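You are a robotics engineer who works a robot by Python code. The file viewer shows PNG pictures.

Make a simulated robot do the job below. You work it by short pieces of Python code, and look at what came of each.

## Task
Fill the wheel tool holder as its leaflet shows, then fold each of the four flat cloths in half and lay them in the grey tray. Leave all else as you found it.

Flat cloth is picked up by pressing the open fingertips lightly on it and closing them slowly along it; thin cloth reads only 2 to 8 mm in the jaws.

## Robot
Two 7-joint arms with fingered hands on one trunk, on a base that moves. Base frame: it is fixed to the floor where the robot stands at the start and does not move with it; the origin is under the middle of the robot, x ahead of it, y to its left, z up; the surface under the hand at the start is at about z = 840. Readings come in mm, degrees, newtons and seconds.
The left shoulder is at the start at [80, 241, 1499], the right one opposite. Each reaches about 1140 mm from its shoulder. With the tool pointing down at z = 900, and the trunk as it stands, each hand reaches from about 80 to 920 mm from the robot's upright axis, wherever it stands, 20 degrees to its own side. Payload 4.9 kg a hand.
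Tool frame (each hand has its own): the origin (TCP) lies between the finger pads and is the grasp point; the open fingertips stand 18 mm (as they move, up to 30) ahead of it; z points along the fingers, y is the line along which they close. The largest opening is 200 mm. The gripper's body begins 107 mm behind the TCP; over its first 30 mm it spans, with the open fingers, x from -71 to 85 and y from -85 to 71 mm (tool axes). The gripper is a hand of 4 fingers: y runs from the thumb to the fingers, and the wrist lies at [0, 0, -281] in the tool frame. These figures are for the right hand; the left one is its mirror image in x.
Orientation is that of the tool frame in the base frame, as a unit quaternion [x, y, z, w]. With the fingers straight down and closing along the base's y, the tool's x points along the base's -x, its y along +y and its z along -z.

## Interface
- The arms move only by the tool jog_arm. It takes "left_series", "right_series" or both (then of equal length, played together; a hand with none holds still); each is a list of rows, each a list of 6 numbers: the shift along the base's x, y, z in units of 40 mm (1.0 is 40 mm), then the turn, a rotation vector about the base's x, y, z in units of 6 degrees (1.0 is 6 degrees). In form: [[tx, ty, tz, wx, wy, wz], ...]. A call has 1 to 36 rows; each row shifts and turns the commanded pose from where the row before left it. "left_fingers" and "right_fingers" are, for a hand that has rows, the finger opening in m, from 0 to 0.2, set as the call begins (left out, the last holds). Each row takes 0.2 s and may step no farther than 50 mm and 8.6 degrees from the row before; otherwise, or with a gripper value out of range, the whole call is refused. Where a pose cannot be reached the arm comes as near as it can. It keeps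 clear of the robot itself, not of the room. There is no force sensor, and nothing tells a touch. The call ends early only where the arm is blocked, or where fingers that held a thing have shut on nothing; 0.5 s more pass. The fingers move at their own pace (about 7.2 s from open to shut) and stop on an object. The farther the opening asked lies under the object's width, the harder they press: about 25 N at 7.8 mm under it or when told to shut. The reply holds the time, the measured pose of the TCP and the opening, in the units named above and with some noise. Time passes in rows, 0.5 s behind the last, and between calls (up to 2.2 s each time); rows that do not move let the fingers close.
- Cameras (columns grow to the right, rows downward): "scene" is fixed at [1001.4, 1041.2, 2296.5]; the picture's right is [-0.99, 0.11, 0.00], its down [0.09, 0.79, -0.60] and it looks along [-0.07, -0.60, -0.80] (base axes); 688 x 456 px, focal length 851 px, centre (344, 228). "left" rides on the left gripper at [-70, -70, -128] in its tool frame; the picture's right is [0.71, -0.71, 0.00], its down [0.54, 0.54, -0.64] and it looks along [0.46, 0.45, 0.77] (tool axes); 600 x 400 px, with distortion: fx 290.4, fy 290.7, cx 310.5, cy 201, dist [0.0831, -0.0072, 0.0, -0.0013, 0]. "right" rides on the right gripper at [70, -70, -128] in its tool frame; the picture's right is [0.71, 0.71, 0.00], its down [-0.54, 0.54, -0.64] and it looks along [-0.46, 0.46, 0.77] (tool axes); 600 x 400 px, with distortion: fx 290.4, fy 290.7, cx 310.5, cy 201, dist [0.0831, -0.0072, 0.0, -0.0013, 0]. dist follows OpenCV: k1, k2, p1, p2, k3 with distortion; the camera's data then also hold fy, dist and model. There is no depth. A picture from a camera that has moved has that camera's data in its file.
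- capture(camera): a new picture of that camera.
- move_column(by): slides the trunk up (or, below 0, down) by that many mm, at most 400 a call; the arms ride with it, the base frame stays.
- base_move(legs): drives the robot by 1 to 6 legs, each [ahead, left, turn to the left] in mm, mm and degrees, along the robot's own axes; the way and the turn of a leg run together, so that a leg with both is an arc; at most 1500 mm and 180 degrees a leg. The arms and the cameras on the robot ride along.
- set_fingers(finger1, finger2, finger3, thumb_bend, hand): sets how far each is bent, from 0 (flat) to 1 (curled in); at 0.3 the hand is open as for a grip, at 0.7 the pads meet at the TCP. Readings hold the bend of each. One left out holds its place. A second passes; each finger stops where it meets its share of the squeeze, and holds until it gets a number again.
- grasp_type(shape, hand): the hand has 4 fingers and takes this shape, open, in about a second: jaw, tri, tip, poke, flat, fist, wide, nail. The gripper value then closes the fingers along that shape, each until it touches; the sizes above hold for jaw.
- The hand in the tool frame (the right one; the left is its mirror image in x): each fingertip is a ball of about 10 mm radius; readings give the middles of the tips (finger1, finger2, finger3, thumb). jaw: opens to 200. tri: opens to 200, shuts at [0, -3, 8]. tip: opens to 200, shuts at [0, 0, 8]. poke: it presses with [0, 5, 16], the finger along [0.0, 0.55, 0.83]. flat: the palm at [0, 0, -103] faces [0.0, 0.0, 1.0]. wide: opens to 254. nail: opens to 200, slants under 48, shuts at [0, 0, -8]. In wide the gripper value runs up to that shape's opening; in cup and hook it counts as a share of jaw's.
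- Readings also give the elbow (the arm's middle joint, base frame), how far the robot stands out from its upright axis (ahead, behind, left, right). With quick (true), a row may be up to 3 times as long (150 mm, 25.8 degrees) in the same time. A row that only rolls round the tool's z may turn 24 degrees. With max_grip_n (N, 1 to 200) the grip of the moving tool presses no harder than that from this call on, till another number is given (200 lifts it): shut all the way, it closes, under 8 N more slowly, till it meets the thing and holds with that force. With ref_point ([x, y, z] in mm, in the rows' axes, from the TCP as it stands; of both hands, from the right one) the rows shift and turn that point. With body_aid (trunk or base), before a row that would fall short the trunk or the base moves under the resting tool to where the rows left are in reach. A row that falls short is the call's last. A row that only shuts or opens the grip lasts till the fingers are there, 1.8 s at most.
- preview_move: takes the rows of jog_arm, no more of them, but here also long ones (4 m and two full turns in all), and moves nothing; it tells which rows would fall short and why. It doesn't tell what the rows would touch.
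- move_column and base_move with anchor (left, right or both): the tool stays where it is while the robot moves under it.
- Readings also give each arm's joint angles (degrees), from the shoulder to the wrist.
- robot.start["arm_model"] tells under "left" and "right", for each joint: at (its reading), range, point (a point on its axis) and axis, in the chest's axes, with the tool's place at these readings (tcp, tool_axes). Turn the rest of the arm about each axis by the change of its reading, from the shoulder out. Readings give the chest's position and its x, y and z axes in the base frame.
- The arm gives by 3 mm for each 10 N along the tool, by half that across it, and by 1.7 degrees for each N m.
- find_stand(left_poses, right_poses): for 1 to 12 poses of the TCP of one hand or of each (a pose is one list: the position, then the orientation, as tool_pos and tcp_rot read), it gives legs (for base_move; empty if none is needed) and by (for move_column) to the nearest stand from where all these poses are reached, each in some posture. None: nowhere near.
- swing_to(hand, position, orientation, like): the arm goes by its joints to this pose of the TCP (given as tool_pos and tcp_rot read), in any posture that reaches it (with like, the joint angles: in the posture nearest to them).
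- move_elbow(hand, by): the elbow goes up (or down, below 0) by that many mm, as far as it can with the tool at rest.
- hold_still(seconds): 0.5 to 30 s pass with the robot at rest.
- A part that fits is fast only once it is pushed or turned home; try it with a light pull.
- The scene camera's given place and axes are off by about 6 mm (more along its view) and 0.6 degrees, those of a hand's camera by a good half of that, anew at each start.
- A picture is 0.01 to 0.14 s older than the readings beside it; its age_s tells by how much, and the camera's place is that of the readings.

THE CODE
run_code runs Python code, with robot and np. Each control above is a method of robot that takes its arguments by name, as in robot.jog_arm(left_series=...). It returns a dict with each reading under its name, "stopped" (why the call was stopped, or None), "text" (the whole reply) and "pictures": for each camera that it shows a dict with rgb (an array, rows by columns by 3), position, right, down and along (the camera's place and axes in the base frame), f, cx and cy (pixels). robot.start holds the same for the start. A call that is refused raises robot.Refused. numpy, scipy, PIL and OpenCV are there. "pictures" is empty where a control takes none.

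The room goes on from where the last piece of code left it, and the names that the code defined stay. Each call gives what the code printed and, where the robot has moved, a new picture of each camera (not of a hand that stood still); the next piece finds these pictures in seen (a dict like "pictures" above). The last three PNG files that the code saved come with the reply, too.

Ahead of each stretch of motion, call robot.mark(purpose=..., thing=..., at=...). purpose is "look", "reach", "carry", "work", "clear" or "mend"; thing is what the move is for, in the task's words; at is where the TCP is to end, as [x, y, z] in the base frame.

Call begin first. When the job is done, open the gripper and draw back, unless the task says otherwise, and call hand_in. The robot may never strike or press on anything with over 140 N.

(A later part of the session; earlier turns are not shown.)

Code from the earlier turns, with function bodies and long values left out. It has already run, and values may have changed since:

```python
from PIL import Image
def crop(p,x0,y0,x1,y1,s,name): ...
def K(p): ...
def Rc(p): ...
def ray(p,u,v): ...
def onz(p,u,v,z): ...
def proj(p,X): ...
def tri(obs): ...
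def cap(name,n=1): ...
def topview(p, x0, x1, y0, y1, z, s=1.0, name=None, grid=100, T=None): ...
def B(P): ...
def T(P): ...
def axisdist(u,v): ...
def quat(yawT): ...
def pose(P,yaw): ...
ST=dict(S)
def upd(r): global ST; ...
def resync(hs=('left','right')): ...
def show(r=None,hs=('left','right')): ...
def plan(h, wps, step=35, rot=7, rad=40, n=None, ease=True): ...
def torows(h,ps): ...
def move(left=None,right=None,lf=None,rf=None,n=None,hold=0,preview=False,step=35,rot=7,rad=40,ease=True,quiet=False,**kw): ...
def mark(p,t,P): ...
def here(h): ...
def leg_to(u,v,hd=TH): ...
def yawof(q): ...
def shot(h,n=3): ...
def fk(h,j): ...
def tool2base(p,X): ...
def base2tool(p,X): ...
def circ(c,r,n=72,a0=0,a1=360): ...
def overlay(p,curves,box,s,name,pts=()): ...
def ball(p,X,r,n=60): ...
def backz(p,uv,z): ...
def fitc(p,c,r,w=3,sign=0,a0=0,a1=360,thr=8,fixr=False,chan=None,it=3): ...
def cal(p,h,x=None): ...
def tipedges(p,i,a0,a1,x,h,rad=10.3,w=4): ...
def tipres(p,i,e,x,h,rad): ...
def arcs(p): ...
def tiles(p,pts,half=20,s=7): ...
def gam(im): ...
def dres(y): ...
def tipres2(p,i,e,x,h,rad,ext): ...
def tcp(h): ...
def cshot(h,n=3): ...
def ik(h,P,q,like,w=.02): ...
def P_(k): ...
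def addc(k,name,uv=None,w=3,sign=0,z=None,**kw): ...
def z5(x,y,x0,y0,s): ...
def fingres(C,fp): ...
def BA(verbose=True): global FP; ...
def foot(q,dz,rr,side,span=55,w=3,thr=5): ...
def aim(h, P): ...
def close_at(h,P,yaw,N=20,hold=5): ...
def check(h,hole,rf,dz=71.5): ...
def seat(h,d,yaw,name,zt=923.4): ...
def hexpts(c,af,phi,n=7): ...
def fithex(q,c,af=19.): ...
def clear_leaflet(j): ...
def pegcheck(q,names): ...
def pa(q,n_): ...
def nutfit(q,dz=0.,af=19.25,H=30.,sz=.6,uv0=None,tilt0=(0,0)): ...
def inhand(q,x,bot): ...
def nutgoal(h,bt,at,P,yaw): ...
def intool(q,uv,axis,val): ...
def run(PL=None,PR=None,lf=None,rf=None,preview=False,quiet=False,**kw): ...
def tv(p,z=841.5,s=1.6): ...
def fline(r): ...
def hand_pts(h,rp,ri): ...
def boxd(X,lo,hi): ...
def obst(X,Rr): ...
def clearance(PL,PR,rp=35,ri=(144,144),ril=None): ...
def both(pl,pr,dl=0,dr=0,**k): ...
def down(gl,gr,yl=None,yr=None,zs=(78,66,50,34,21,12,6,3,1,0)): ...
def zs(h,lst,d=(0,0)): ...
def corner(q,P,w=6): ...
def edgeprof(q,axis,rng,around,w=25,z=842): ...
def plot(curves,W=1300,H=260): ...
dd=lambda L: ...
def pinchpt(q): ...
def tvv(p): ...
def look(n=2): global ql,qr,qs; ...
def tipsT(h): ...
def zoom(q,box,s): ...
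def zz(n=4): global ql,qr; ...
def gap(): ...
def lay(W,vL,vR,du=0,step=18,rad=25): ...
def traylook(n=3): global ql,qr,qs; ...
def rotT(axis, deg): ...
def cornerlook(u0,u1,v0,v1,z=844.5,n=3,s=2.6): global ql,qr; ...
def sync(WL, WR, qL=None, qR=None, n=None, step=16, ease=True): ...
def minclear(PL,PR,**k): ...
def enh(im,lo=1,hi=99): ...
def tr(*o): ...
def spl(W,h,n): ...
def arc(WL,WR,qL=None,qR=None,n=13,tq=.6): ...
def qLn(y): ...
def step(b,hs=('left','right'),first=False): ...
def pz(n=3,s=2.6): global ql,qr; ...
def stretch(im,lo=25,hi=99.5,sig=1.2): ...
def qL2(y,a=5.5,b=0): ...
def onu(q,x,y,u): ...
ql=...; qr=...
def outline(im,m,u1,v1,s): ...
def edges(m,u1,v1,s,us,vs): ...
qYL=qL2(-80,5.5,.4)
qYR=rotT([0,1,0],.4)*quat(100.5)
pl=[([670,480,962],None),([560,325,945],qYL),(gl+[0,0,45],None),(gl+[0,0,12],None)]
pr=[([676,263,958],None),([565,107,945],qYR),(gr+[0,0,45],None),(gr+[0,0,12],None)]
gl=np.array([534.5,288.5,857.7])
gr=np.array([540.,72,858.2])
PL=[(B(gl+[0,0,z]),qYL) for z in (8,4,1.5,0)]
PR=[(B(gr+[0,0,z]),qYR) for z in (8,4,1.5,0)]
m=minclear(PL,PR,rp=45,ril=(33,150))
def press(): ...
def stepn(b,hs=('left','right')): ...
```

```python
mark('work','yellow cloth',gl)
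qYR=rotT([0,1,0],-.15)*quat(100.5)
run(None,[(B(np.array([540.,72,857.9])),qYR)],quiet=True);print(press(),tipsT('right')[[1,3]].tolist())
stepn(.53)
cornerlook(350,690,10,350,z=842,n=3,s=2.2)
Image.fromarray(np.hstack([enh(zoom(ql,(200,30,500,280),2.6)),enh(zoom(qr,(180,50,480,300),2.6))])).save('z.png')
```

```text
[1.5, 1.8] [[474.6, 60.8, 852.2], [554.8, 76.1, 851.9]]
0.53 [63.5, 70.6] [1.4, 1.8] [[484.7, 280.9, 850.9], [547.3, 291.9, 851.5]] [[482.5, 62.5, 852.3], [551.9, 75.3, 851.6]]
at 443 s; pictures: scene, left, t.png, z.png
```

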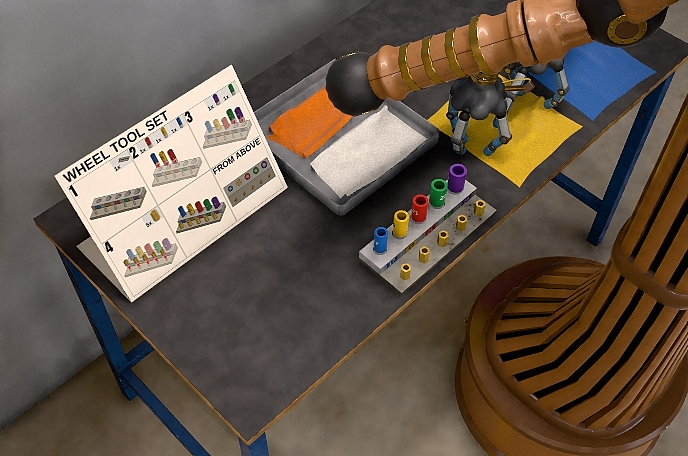

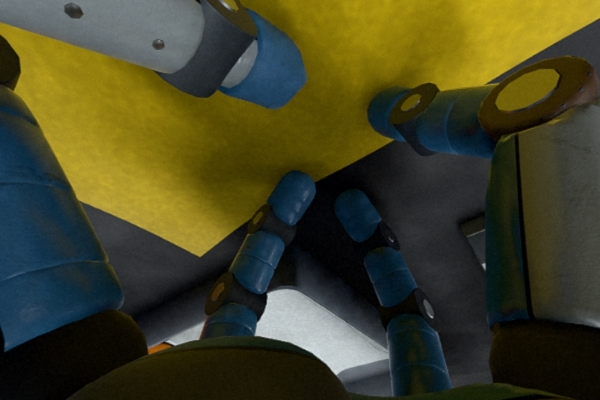

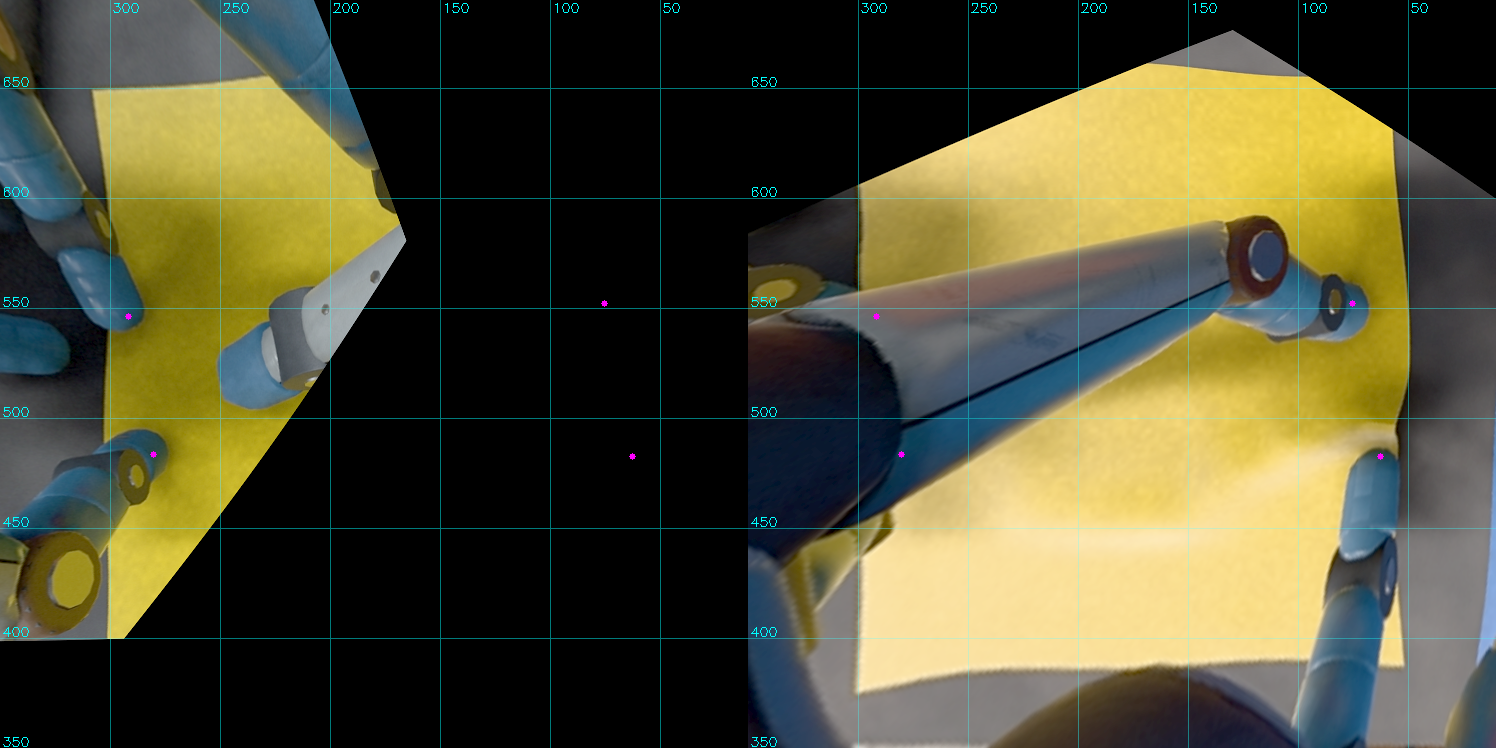

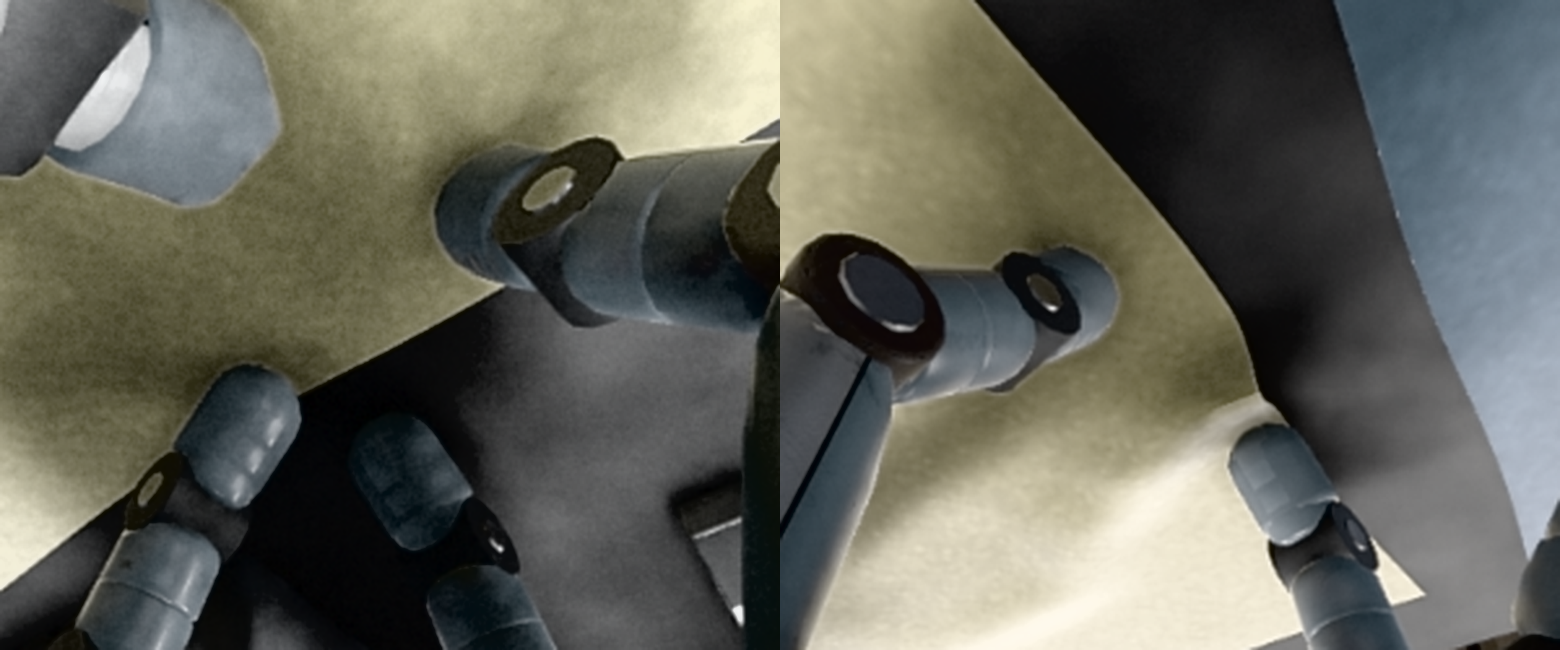

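```python
qYL=qL2(-80,5.5,-.1)
run([(B(np.array([534.5,288.5,856.2])),qYL)],None,quiet=True);print(press(),tipsT('left')[[3,1]].tolist())
stepn(.565,('left',))
cornerlook(350,690,10,350,z=842,n=3,s=2.2)
Image.fromarray(np.hstack([enh(zoom(ql,(200,30,500,280),2.6)),enh(zoom(qr,(180,50,480,300),2.6))])).save('z.png')
```

```text
[2.9, 1.6] [[481.7, 280.7, 851.7], [550.8, 293.3, 851.2]]
0.565 [65.2, 70.3] [3.7, 1.6] [[484.2, 282.1, 850.7], [548.4, 294.0, 851.5]] [[483.3, 62.4, 851.9], [552.2, 76.1, 851.7]]
at 445 s; pictures: scene, t.png, z.png
```

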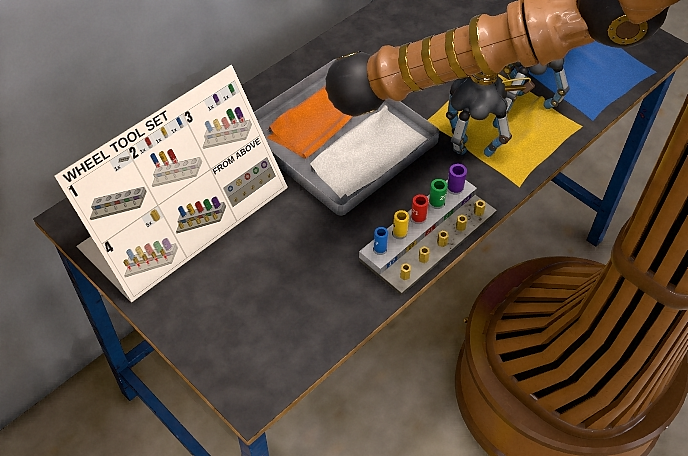

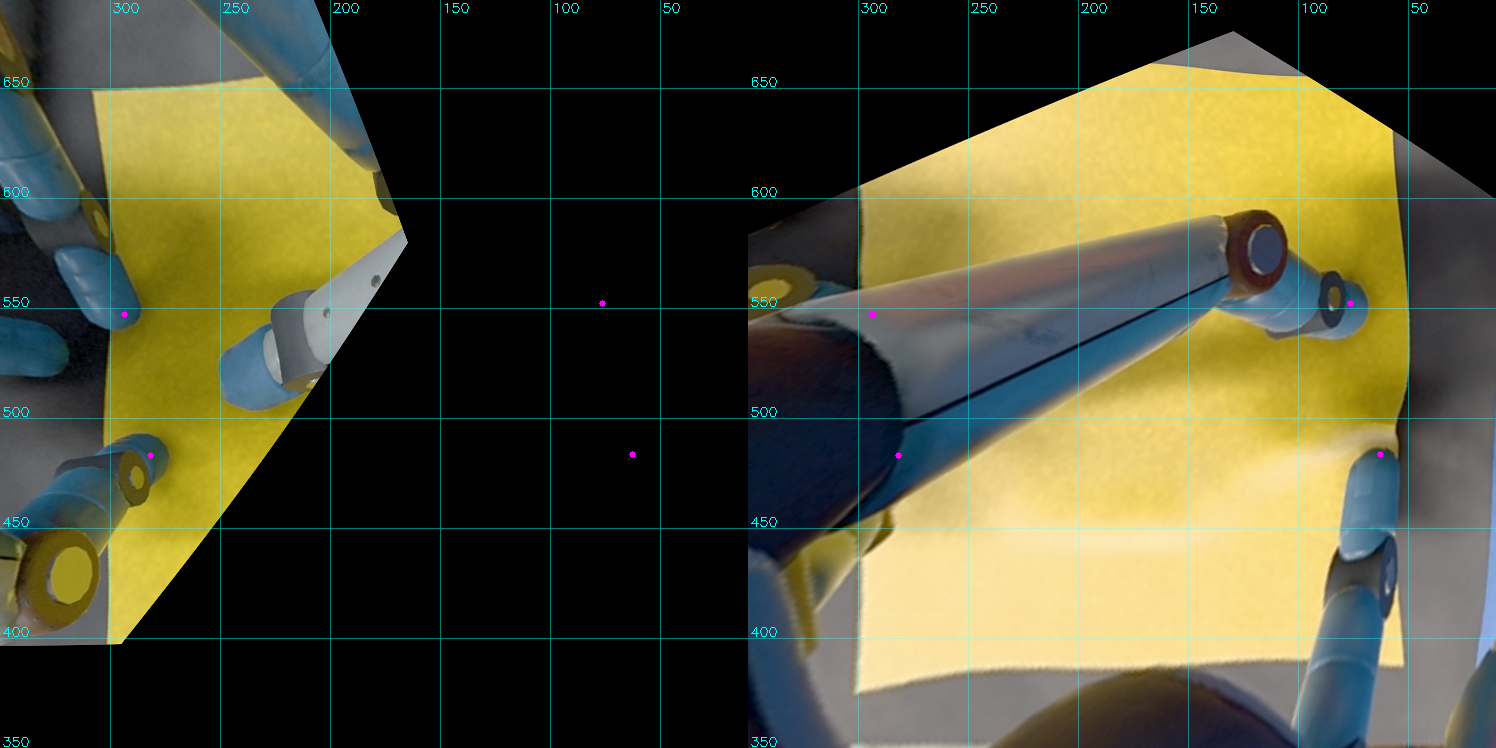

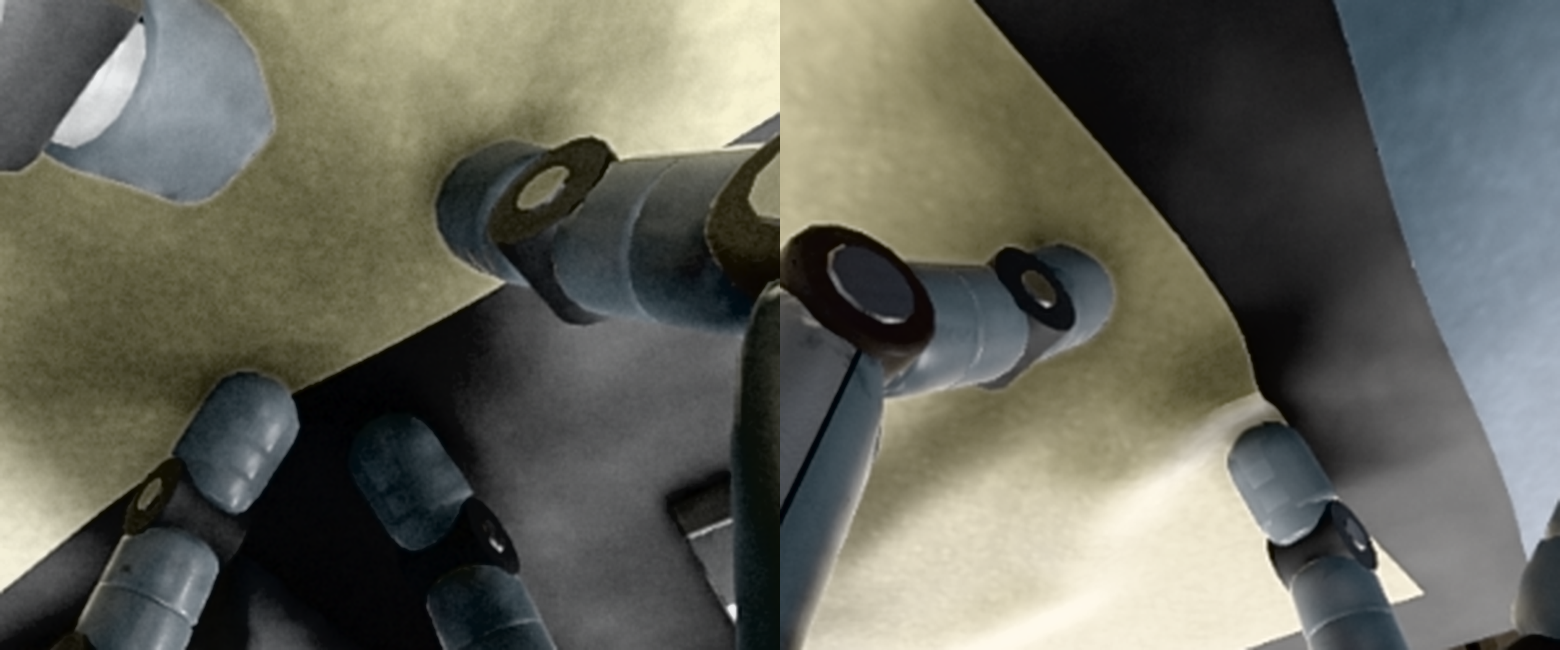

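```python
stepn(.59,('left',))
cornerlook(350,690,10,350,z=842,n=3,s=2.2)
Image.fromarray(np.hstack([enh(zoom(ql,(200,30,500,280),2.6)),enh(zoom(qr,(180,50,480,300),2.6))])).save('z.png')
show()
```

```text
0.59 [45.3, 70.3] [2.0, 1.7] [[502.4, 283.1, 852.4], [547.0, 290.6, 851.0]] [[483.5, 62.4, 852.0], [552.5, 76.2, 851.8]]
left T [535.5 288.6 858.2] cmd [534.5 288.5 856.2] yaw/tilt [-80.1   5.4] open 140.3 elbow [ 535.6  656.4 1270. ] j [40.7, 62.7, -128.1, 119.6, 47.2, -80.7, 104.2]
   tips [[-149.6, 0.3, -17.5], [-0.7, 11.7, 7.2], [32.2, 0.4, 7.5], [-0.2, -33.6, 5.7]] [0.0, 0.7, 0.61, 0.59]
right T [538.4  73.2 859.6] cmd [540.   72.  857.9] yaw/tilt [100.8   0.5] open 141.5 elbow [ 581.4 -279.1 1356. ] j [36.0, 75.4, -136.1, 121.7, 49.5, -62.5, -88.7]
   tips [[153.2, 0.1, -19.8], [0.3, 55.8, 8.1], [-153.6, 0.2, -20.7], [-0.3, -14.5, 7.7]] [0.0, 0.51, 0.0, 0.67]
at 446 s; pictures: scene, left, t.png, z.png
```

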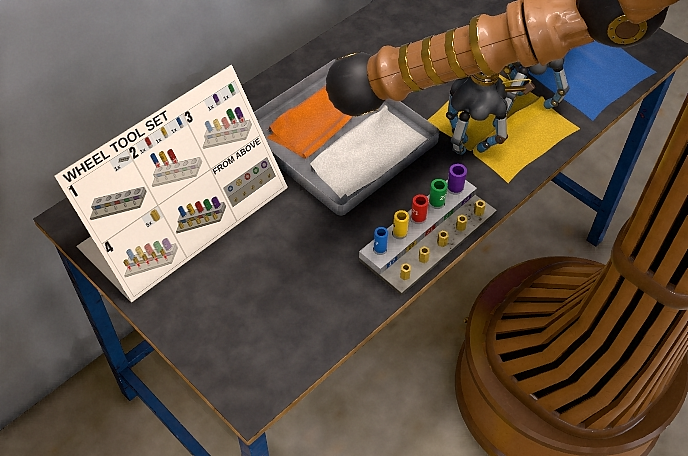

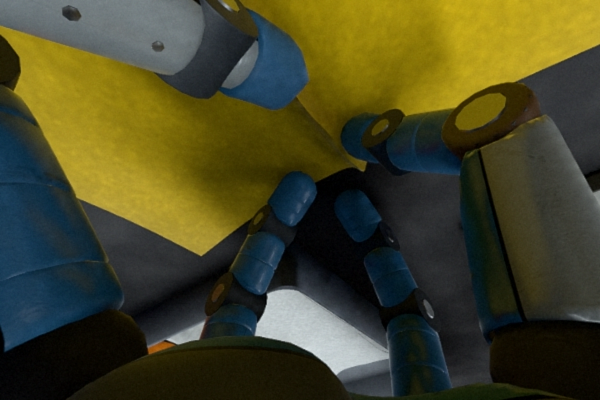

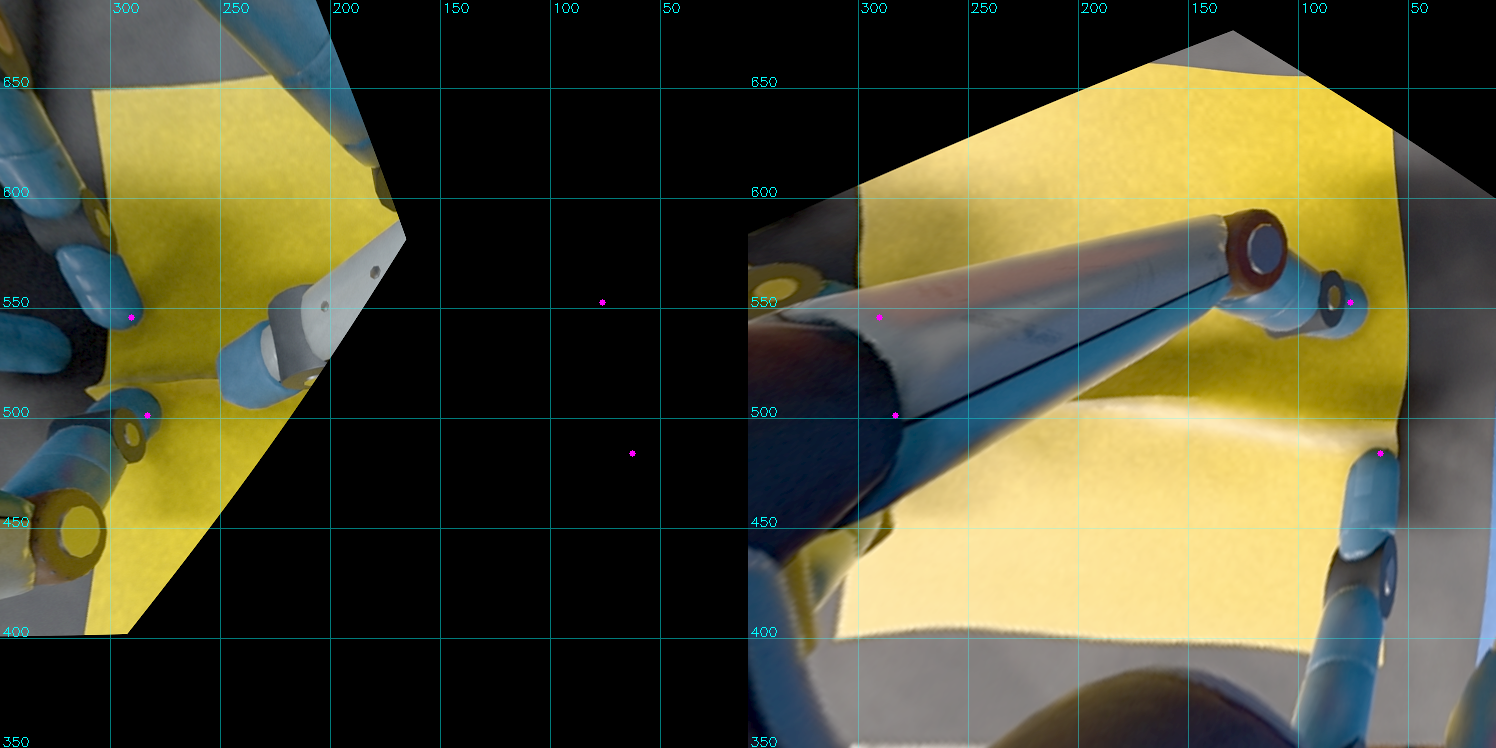

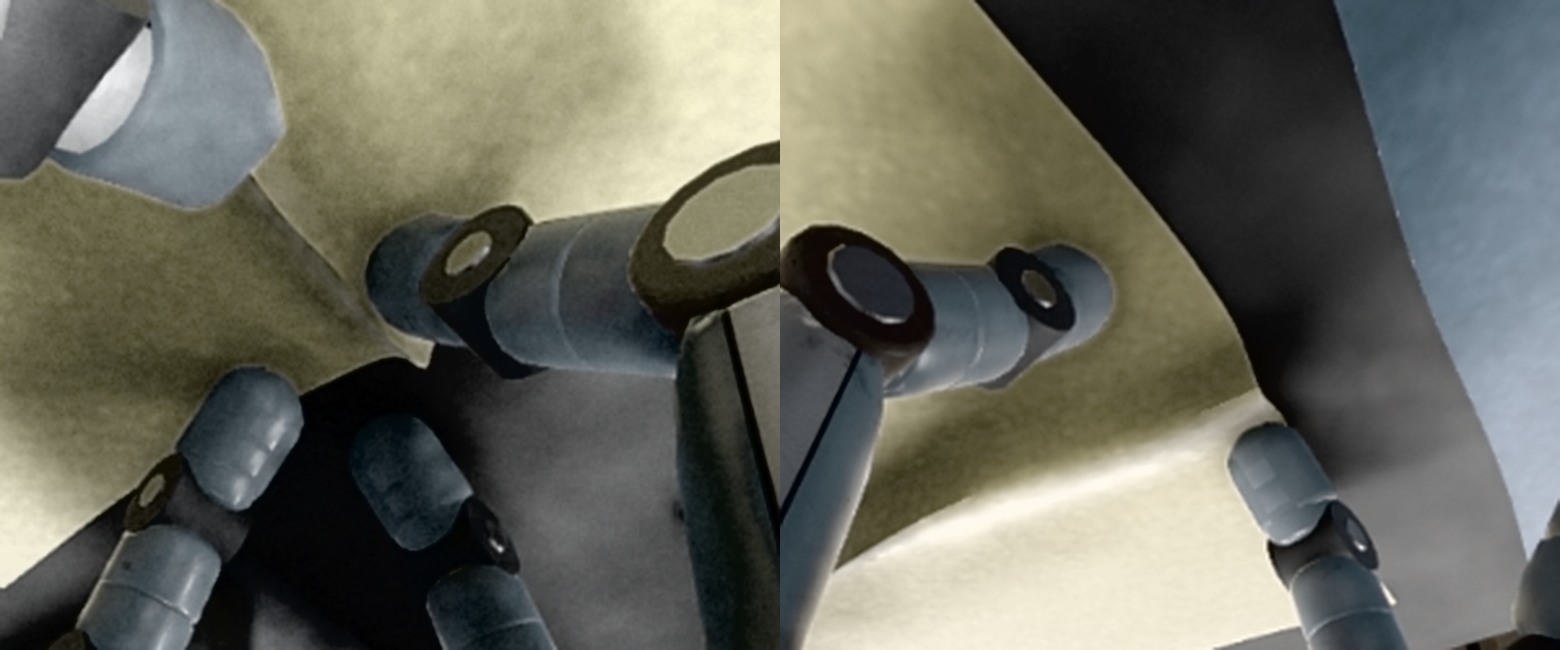

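```python
stepn(.585,('right',))
stepn(.635)
cornerlook(350,690,10,350,z=842,n=3,s=2.2)
Image.fromarray(np.hstack([enh(zoom(ql,(200,50,460,270),3)),enh(zoom(qr,(190,60,450,280),3))])).save('z.png')
```

```text
0.585 [38.7, 68.3] [1.6, 2.6] [[509.9, 284.3, 852.7], [548.0, 291.3, 851.4]] [[484.5, 63.0, 850.7], [551.5, 76.3, 852.6]]
0.635 [37.7, 64.4] [1.3, 4.6] [[506.3, 284.1, 852.4], [543.4, 291.0, 853.7]] [[488.0, 64.4, 851.9], [551.2, 76.6, 854.5]]
at 450 s; pictures: scene, t.png, z.png
```

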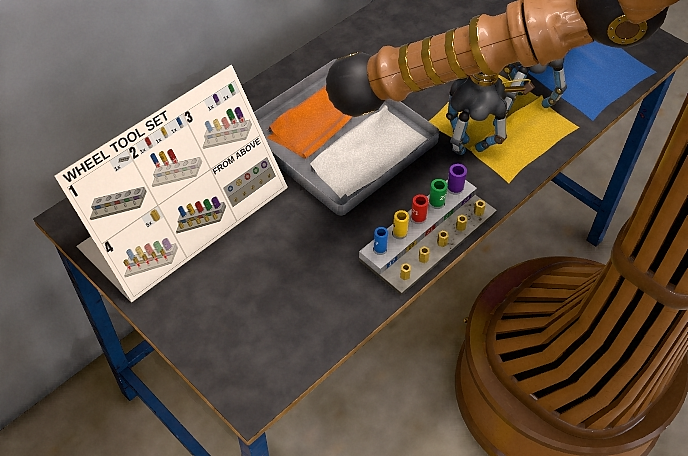

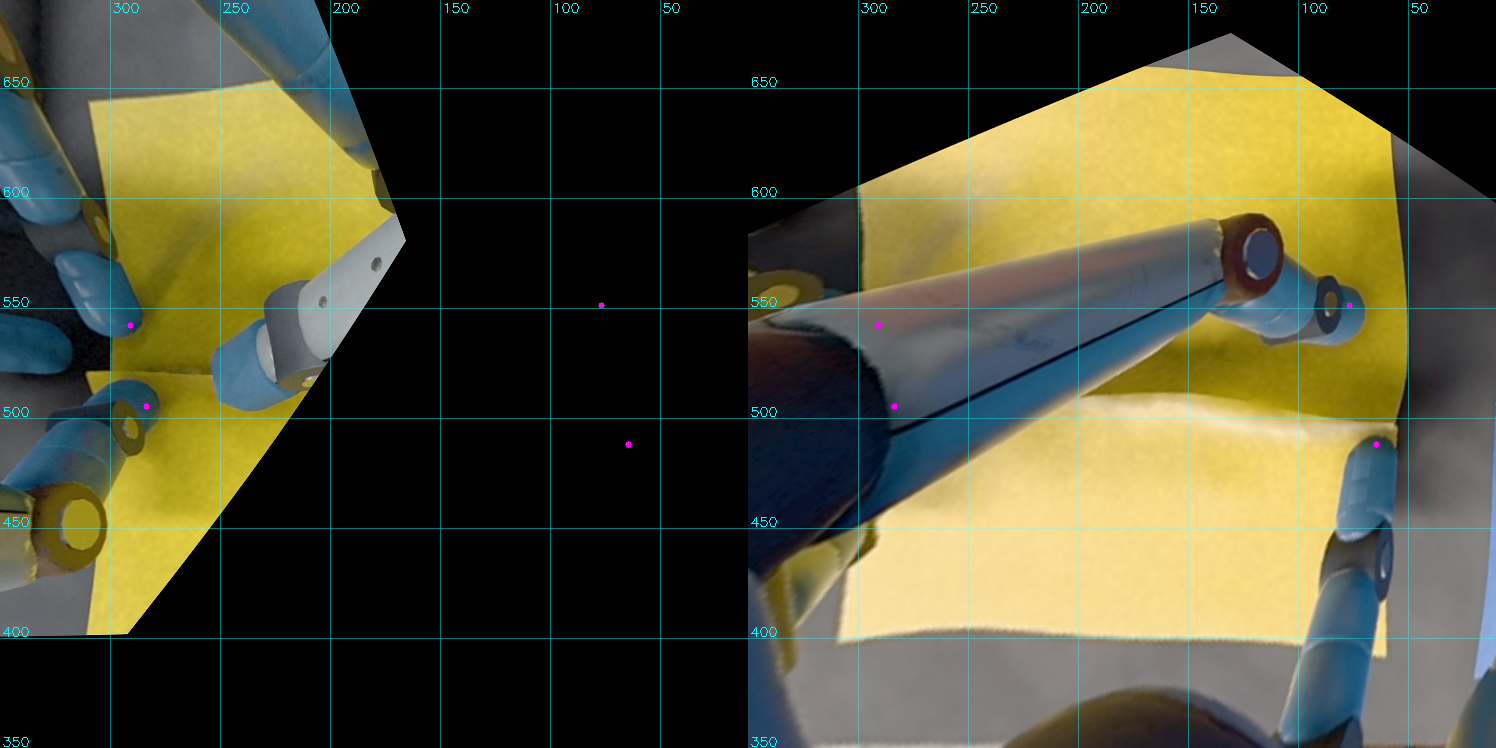

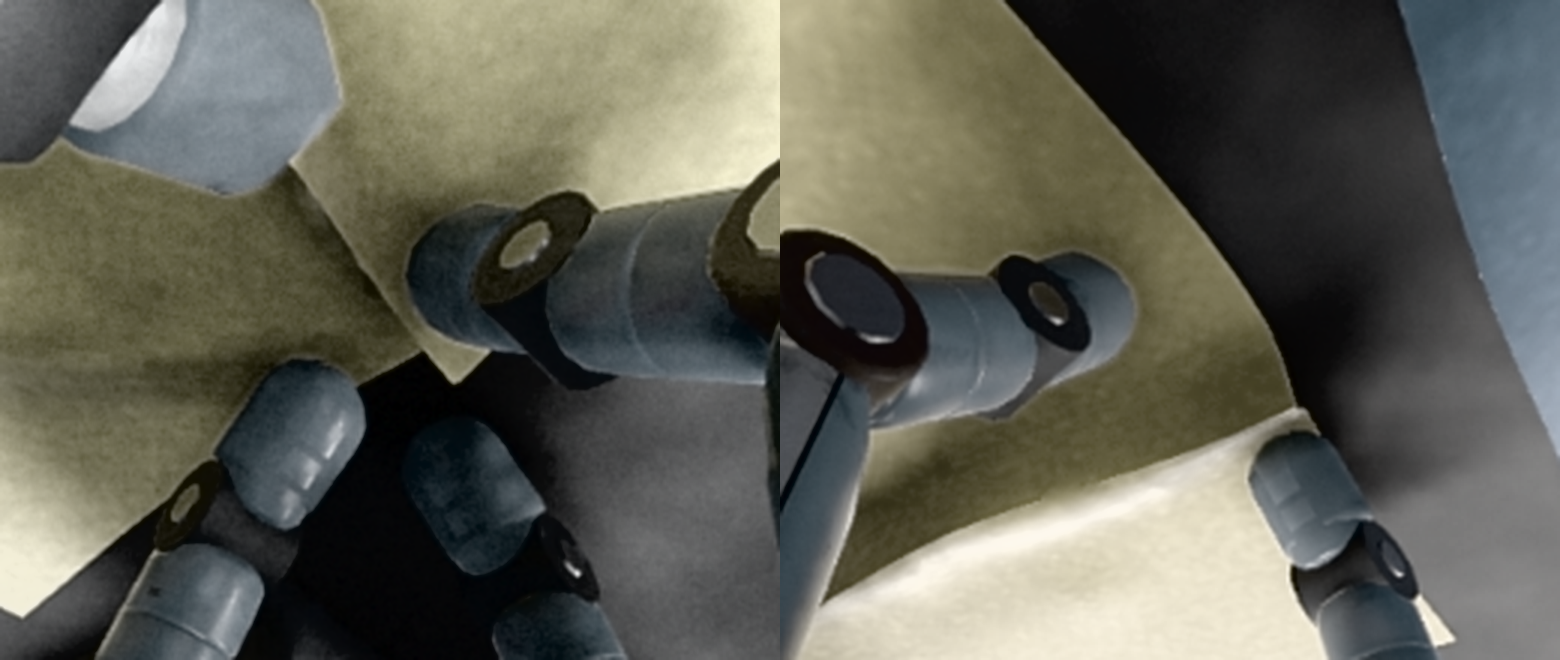

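```python
run(None,zs('right',[.7,1.4]),quiet=True);print(gap(),press(),tipsT('left')[[3,1]].tolist(),tipsT('right')[[1,3]].tolist())
cornerlook(350,690,10,350,z=842,n=3,s=2.2)
Image.fromarray(np.hstack([enh(zoom(ql,(200,50,460,270),3)),enh(zoom(qr,(190,60,450,280),3))])).save('z.png')
```

```text
[32.6, 63.4] [2.3, 3.6] [[513.8, 285.5, 851.7], [545.7, 291.5, 854.7]] [[488.5, 64.8, 852.2], [550.8, 76.2, 854.9]]
at 451 s; pictures: scene, t.png, z.png
```

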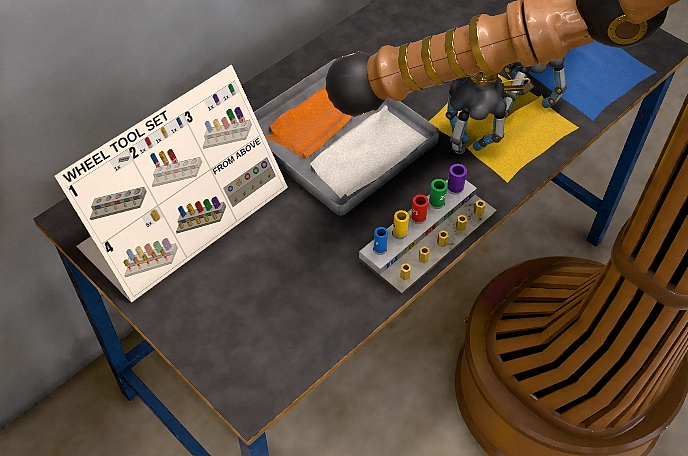

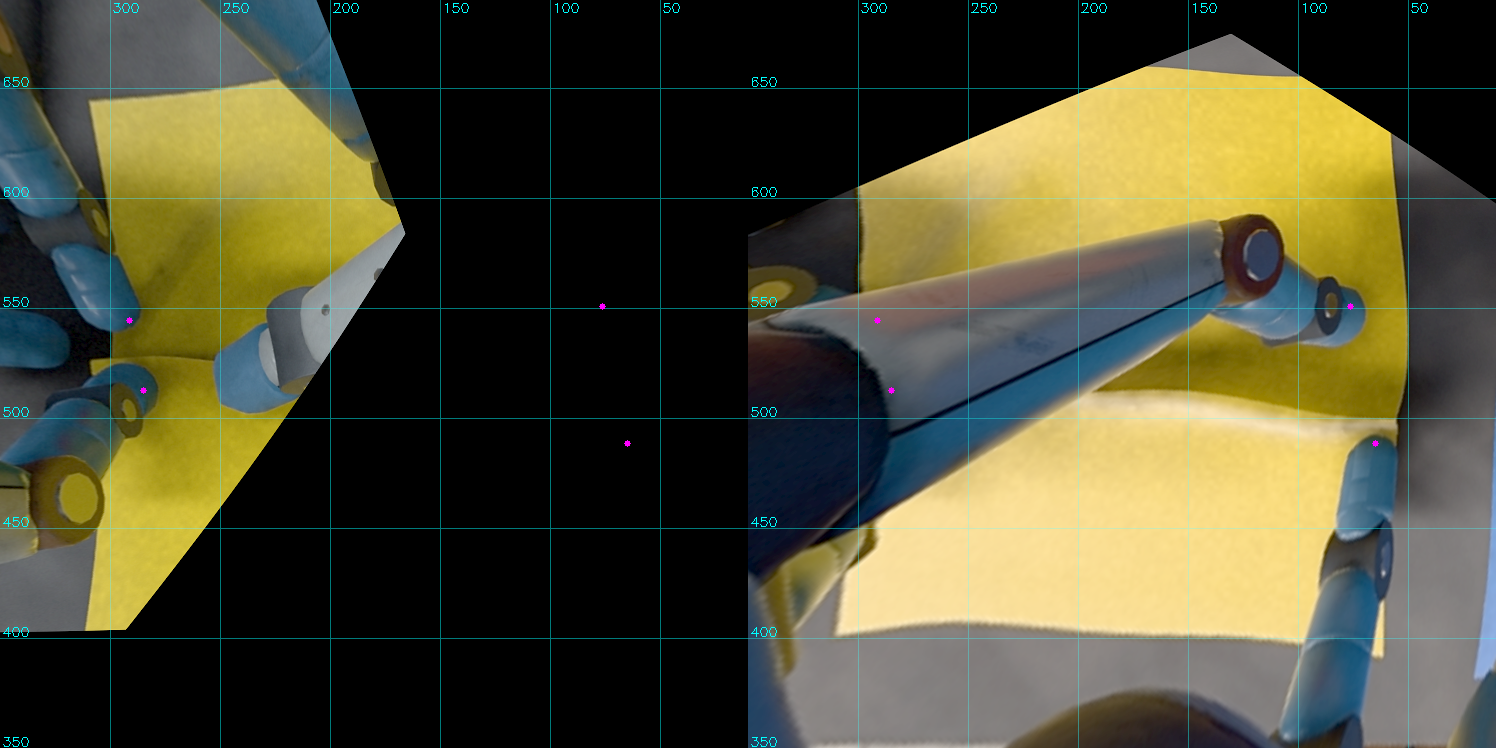

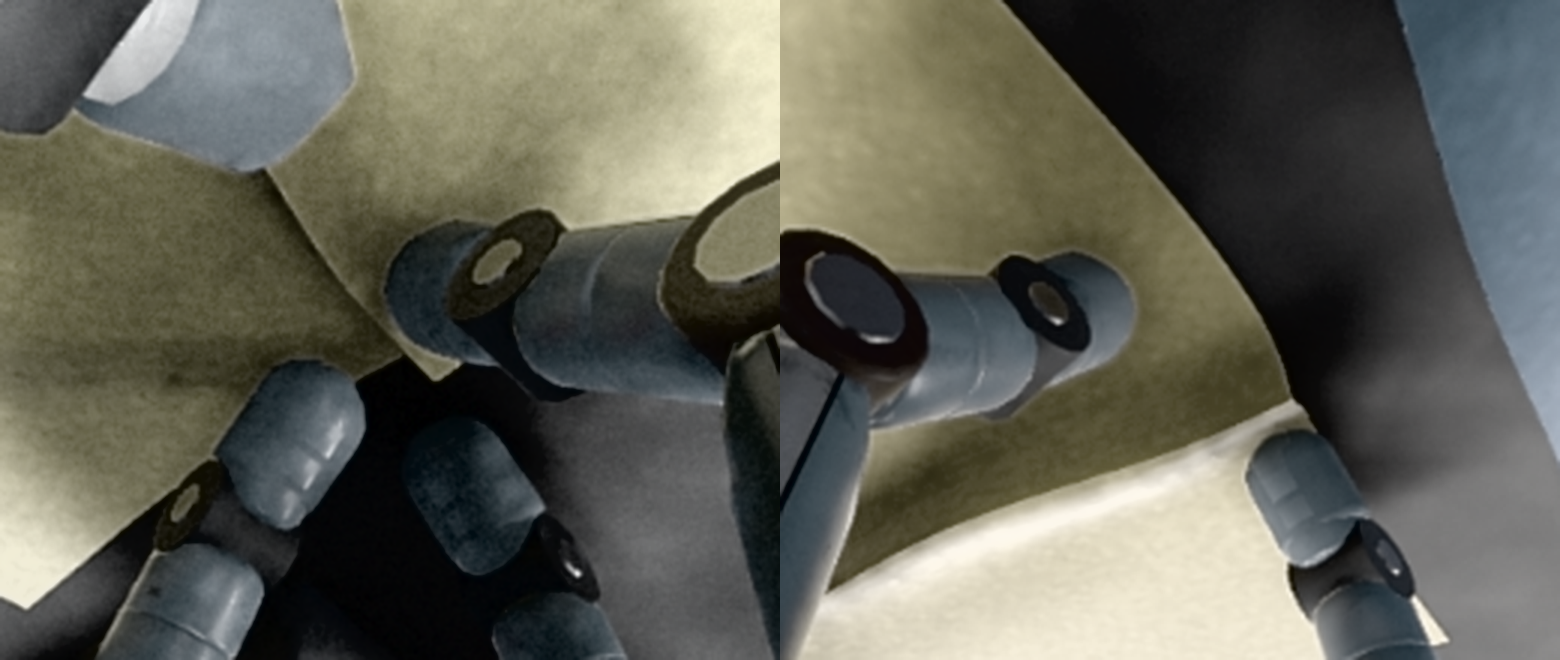

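```python
show();print(tipsT('left'),tipsT('right'))
ql=cshot('left',6)
Image.fromarray(enh(zoom(ql,(260,90,400,230),7))).save('z.png')
print(T(np.array(ql['position'])))
```

```text
left T [537.8 289.2 858.5] cmd [534.5 288.5 856.2] yaw/tilt [-80.1   5.3] open 138.7 elbow [ 536.3  657.2 1271. ] j [40.7, 62.8, -127.9, 119.4, 47.6, -80.7, 103.9]
   tips [[-149.6, 0.3, -17.5], [0.5, 8.2, 3.9], [32.2, 0.4, 7.5], [-0.2, -24.3, 6.8]] [0.0, 0.71, 0.61, 0.63]
right T [536.8  73.2 862.9] cmd [540.   72.  859.3] yaw/tilt [100.8   1.3] open 141.5 elbow [ 582.8 -278.9 1359. ] j [35.9, 75.8, -135.8, 121.8, 50.9, -62.4, -89.3]
   tips [[153.2, 0.1, -19.8], [-0.7, 48.8, 11.8], [-153.6, 0.2, -20.7], [-0.3, -14.5, 7.7]] [0.0, 0.53, 0.0, 0.67]
[[564.1 141.  862. ]
 [545.7 291.5 854.7]
 [532.5 321.6 854. ]
 [513.8 285.5 851.7]] [[565.8 -77.3 882.1]
 [488.5  64.8 852.2]
 [508.4 224.1 884.2]
 [550.8  76.2 854.9]]
[486.6 200.5 976.9]
at 451 s; pictures: z.png
```

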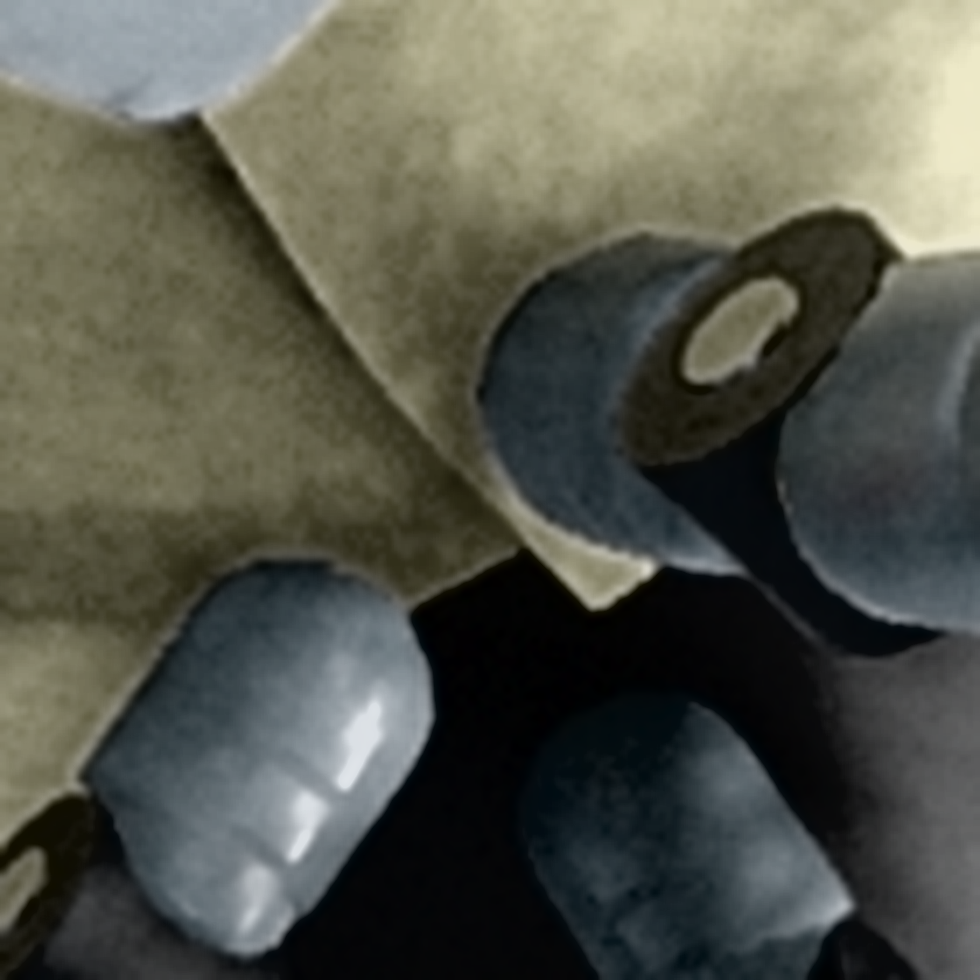

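```python
mark('mend','yellow cloth',here('left'))
upd(robot.set_fingers(thumb_bend=.588,finger2=.69,hand='left'))
print(gap(),press(),tipsT('left')[[3,1]].tolist(),tipsT('right')[[1,3]].tolist())
run(zs('left',[0,2,4,5.5]),zs('right',[1,2,3,3.5]),quiet=True);print(gap(),press(),tipsT('left')[[3,1]].tolist(),tipsT('right')[[1,3]].tolist())
cornerlook(350,690,10,350,z=842,n=3,s=2.2)
Image.fromarray(np.hstack([enh(zoom(ql,(200,50,460,270),3)),enh(zoom(qr,(190,60,450,280),3))])).save('z.png')
```

```text
[47.7, 63.0] [2.7, 3.6] [[497.7, 283.3, 852.0], [544.7, 291.3, 851.3]] [[488.2, 64.4, 852.2], [550.0, 76.2, 854.9]]
[48.6, 43.6] [0.8, -0.3] [[498.3, 283.4, 855.5], [545.9, 292.9, 854.3]] [[511.8, 67.3, 854.2], [554.6, 75.5, 854.8]]
at 454 s; pictures: scene, right, left, t.png, z.png
```

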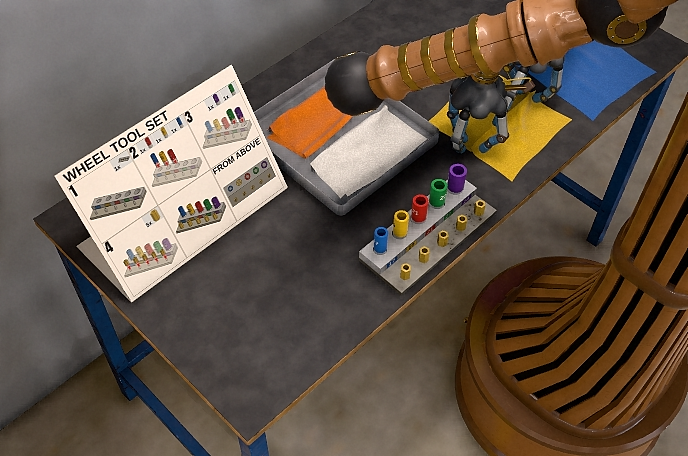

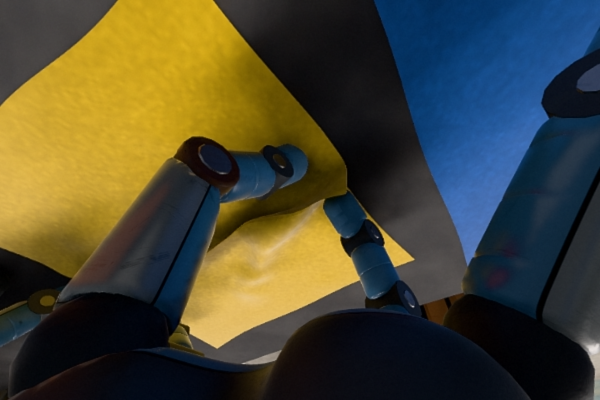

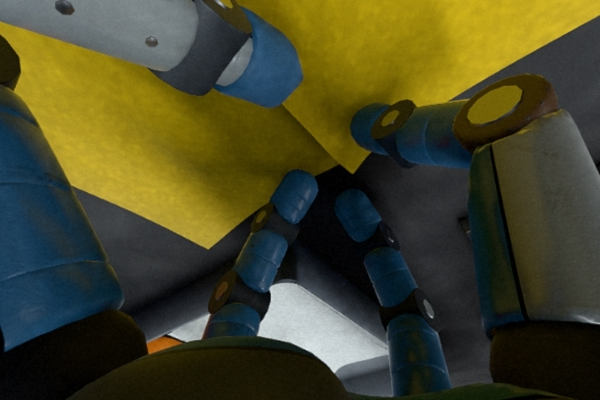

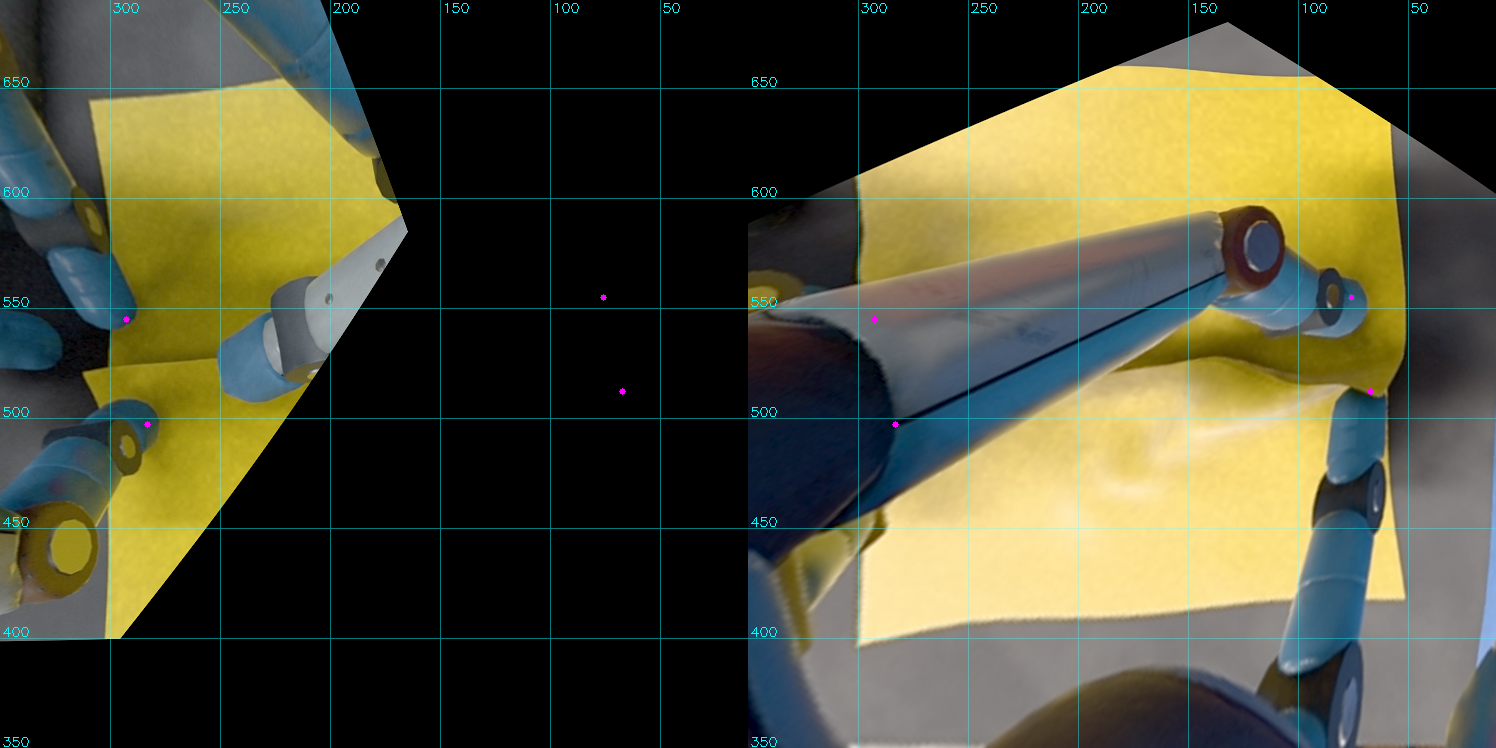

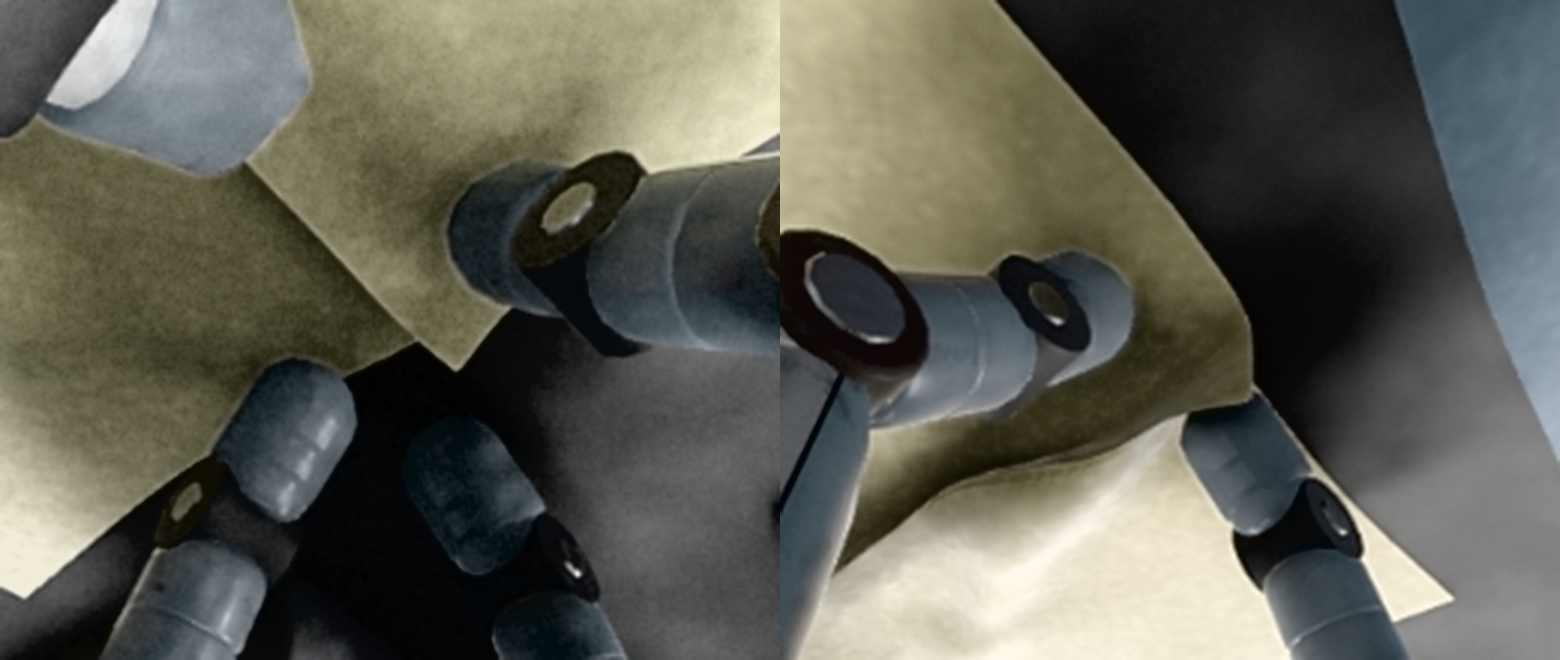

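```python
mark('work','yellow cloth',[522,288.5,857.7])
qYL=qL2(-80,5.5,0);qYR=rotT([0,1,0],.1)*quat(100.5)
PL=[(B(np.array([u,288,861.5])),qYL) for u in (531,526,522.5)];PR=[(B(np.array([u,71,862.3])),qYR) for u in (536,529,525)]
m=minclear(PL,PR,rp=38,ril=(33,150))
if m>=3:
    run(PL,PR,quiet=True)
    upd(robot.set_fingers(thumb_bend=.62,hand='left'));upd(robot.set_fingers(finger2=.668,hand='right'))
    print(gap(),press(),tipsT('left')[[3,1]].tolist(),tipsT('right')[[1,3]].tolist())
    cornerlook(350,690,10,350,z=842,n=3,s=2.2)
    Image.fromarray(np.hstack([enh(zoom(ql,(230,80,410,250),4.2)),enh(zoom(qr,(220,90,400,260),4.2))])).save('z.png')
```

```text
{'l_holder': (48, 2), 'l_tray': (21, 0), 'hands': (10, 0)}
[41.6, 34.4] [0.3, -0.5] [[494.7, 283.4, 853.8], [535.5, 291.4, 854.8]] [[505.3, 68.8, 853.9], [539.1, 75.0, 854.1]]
at 457 s; pictures: scene, right, left, t.png, z.png
```

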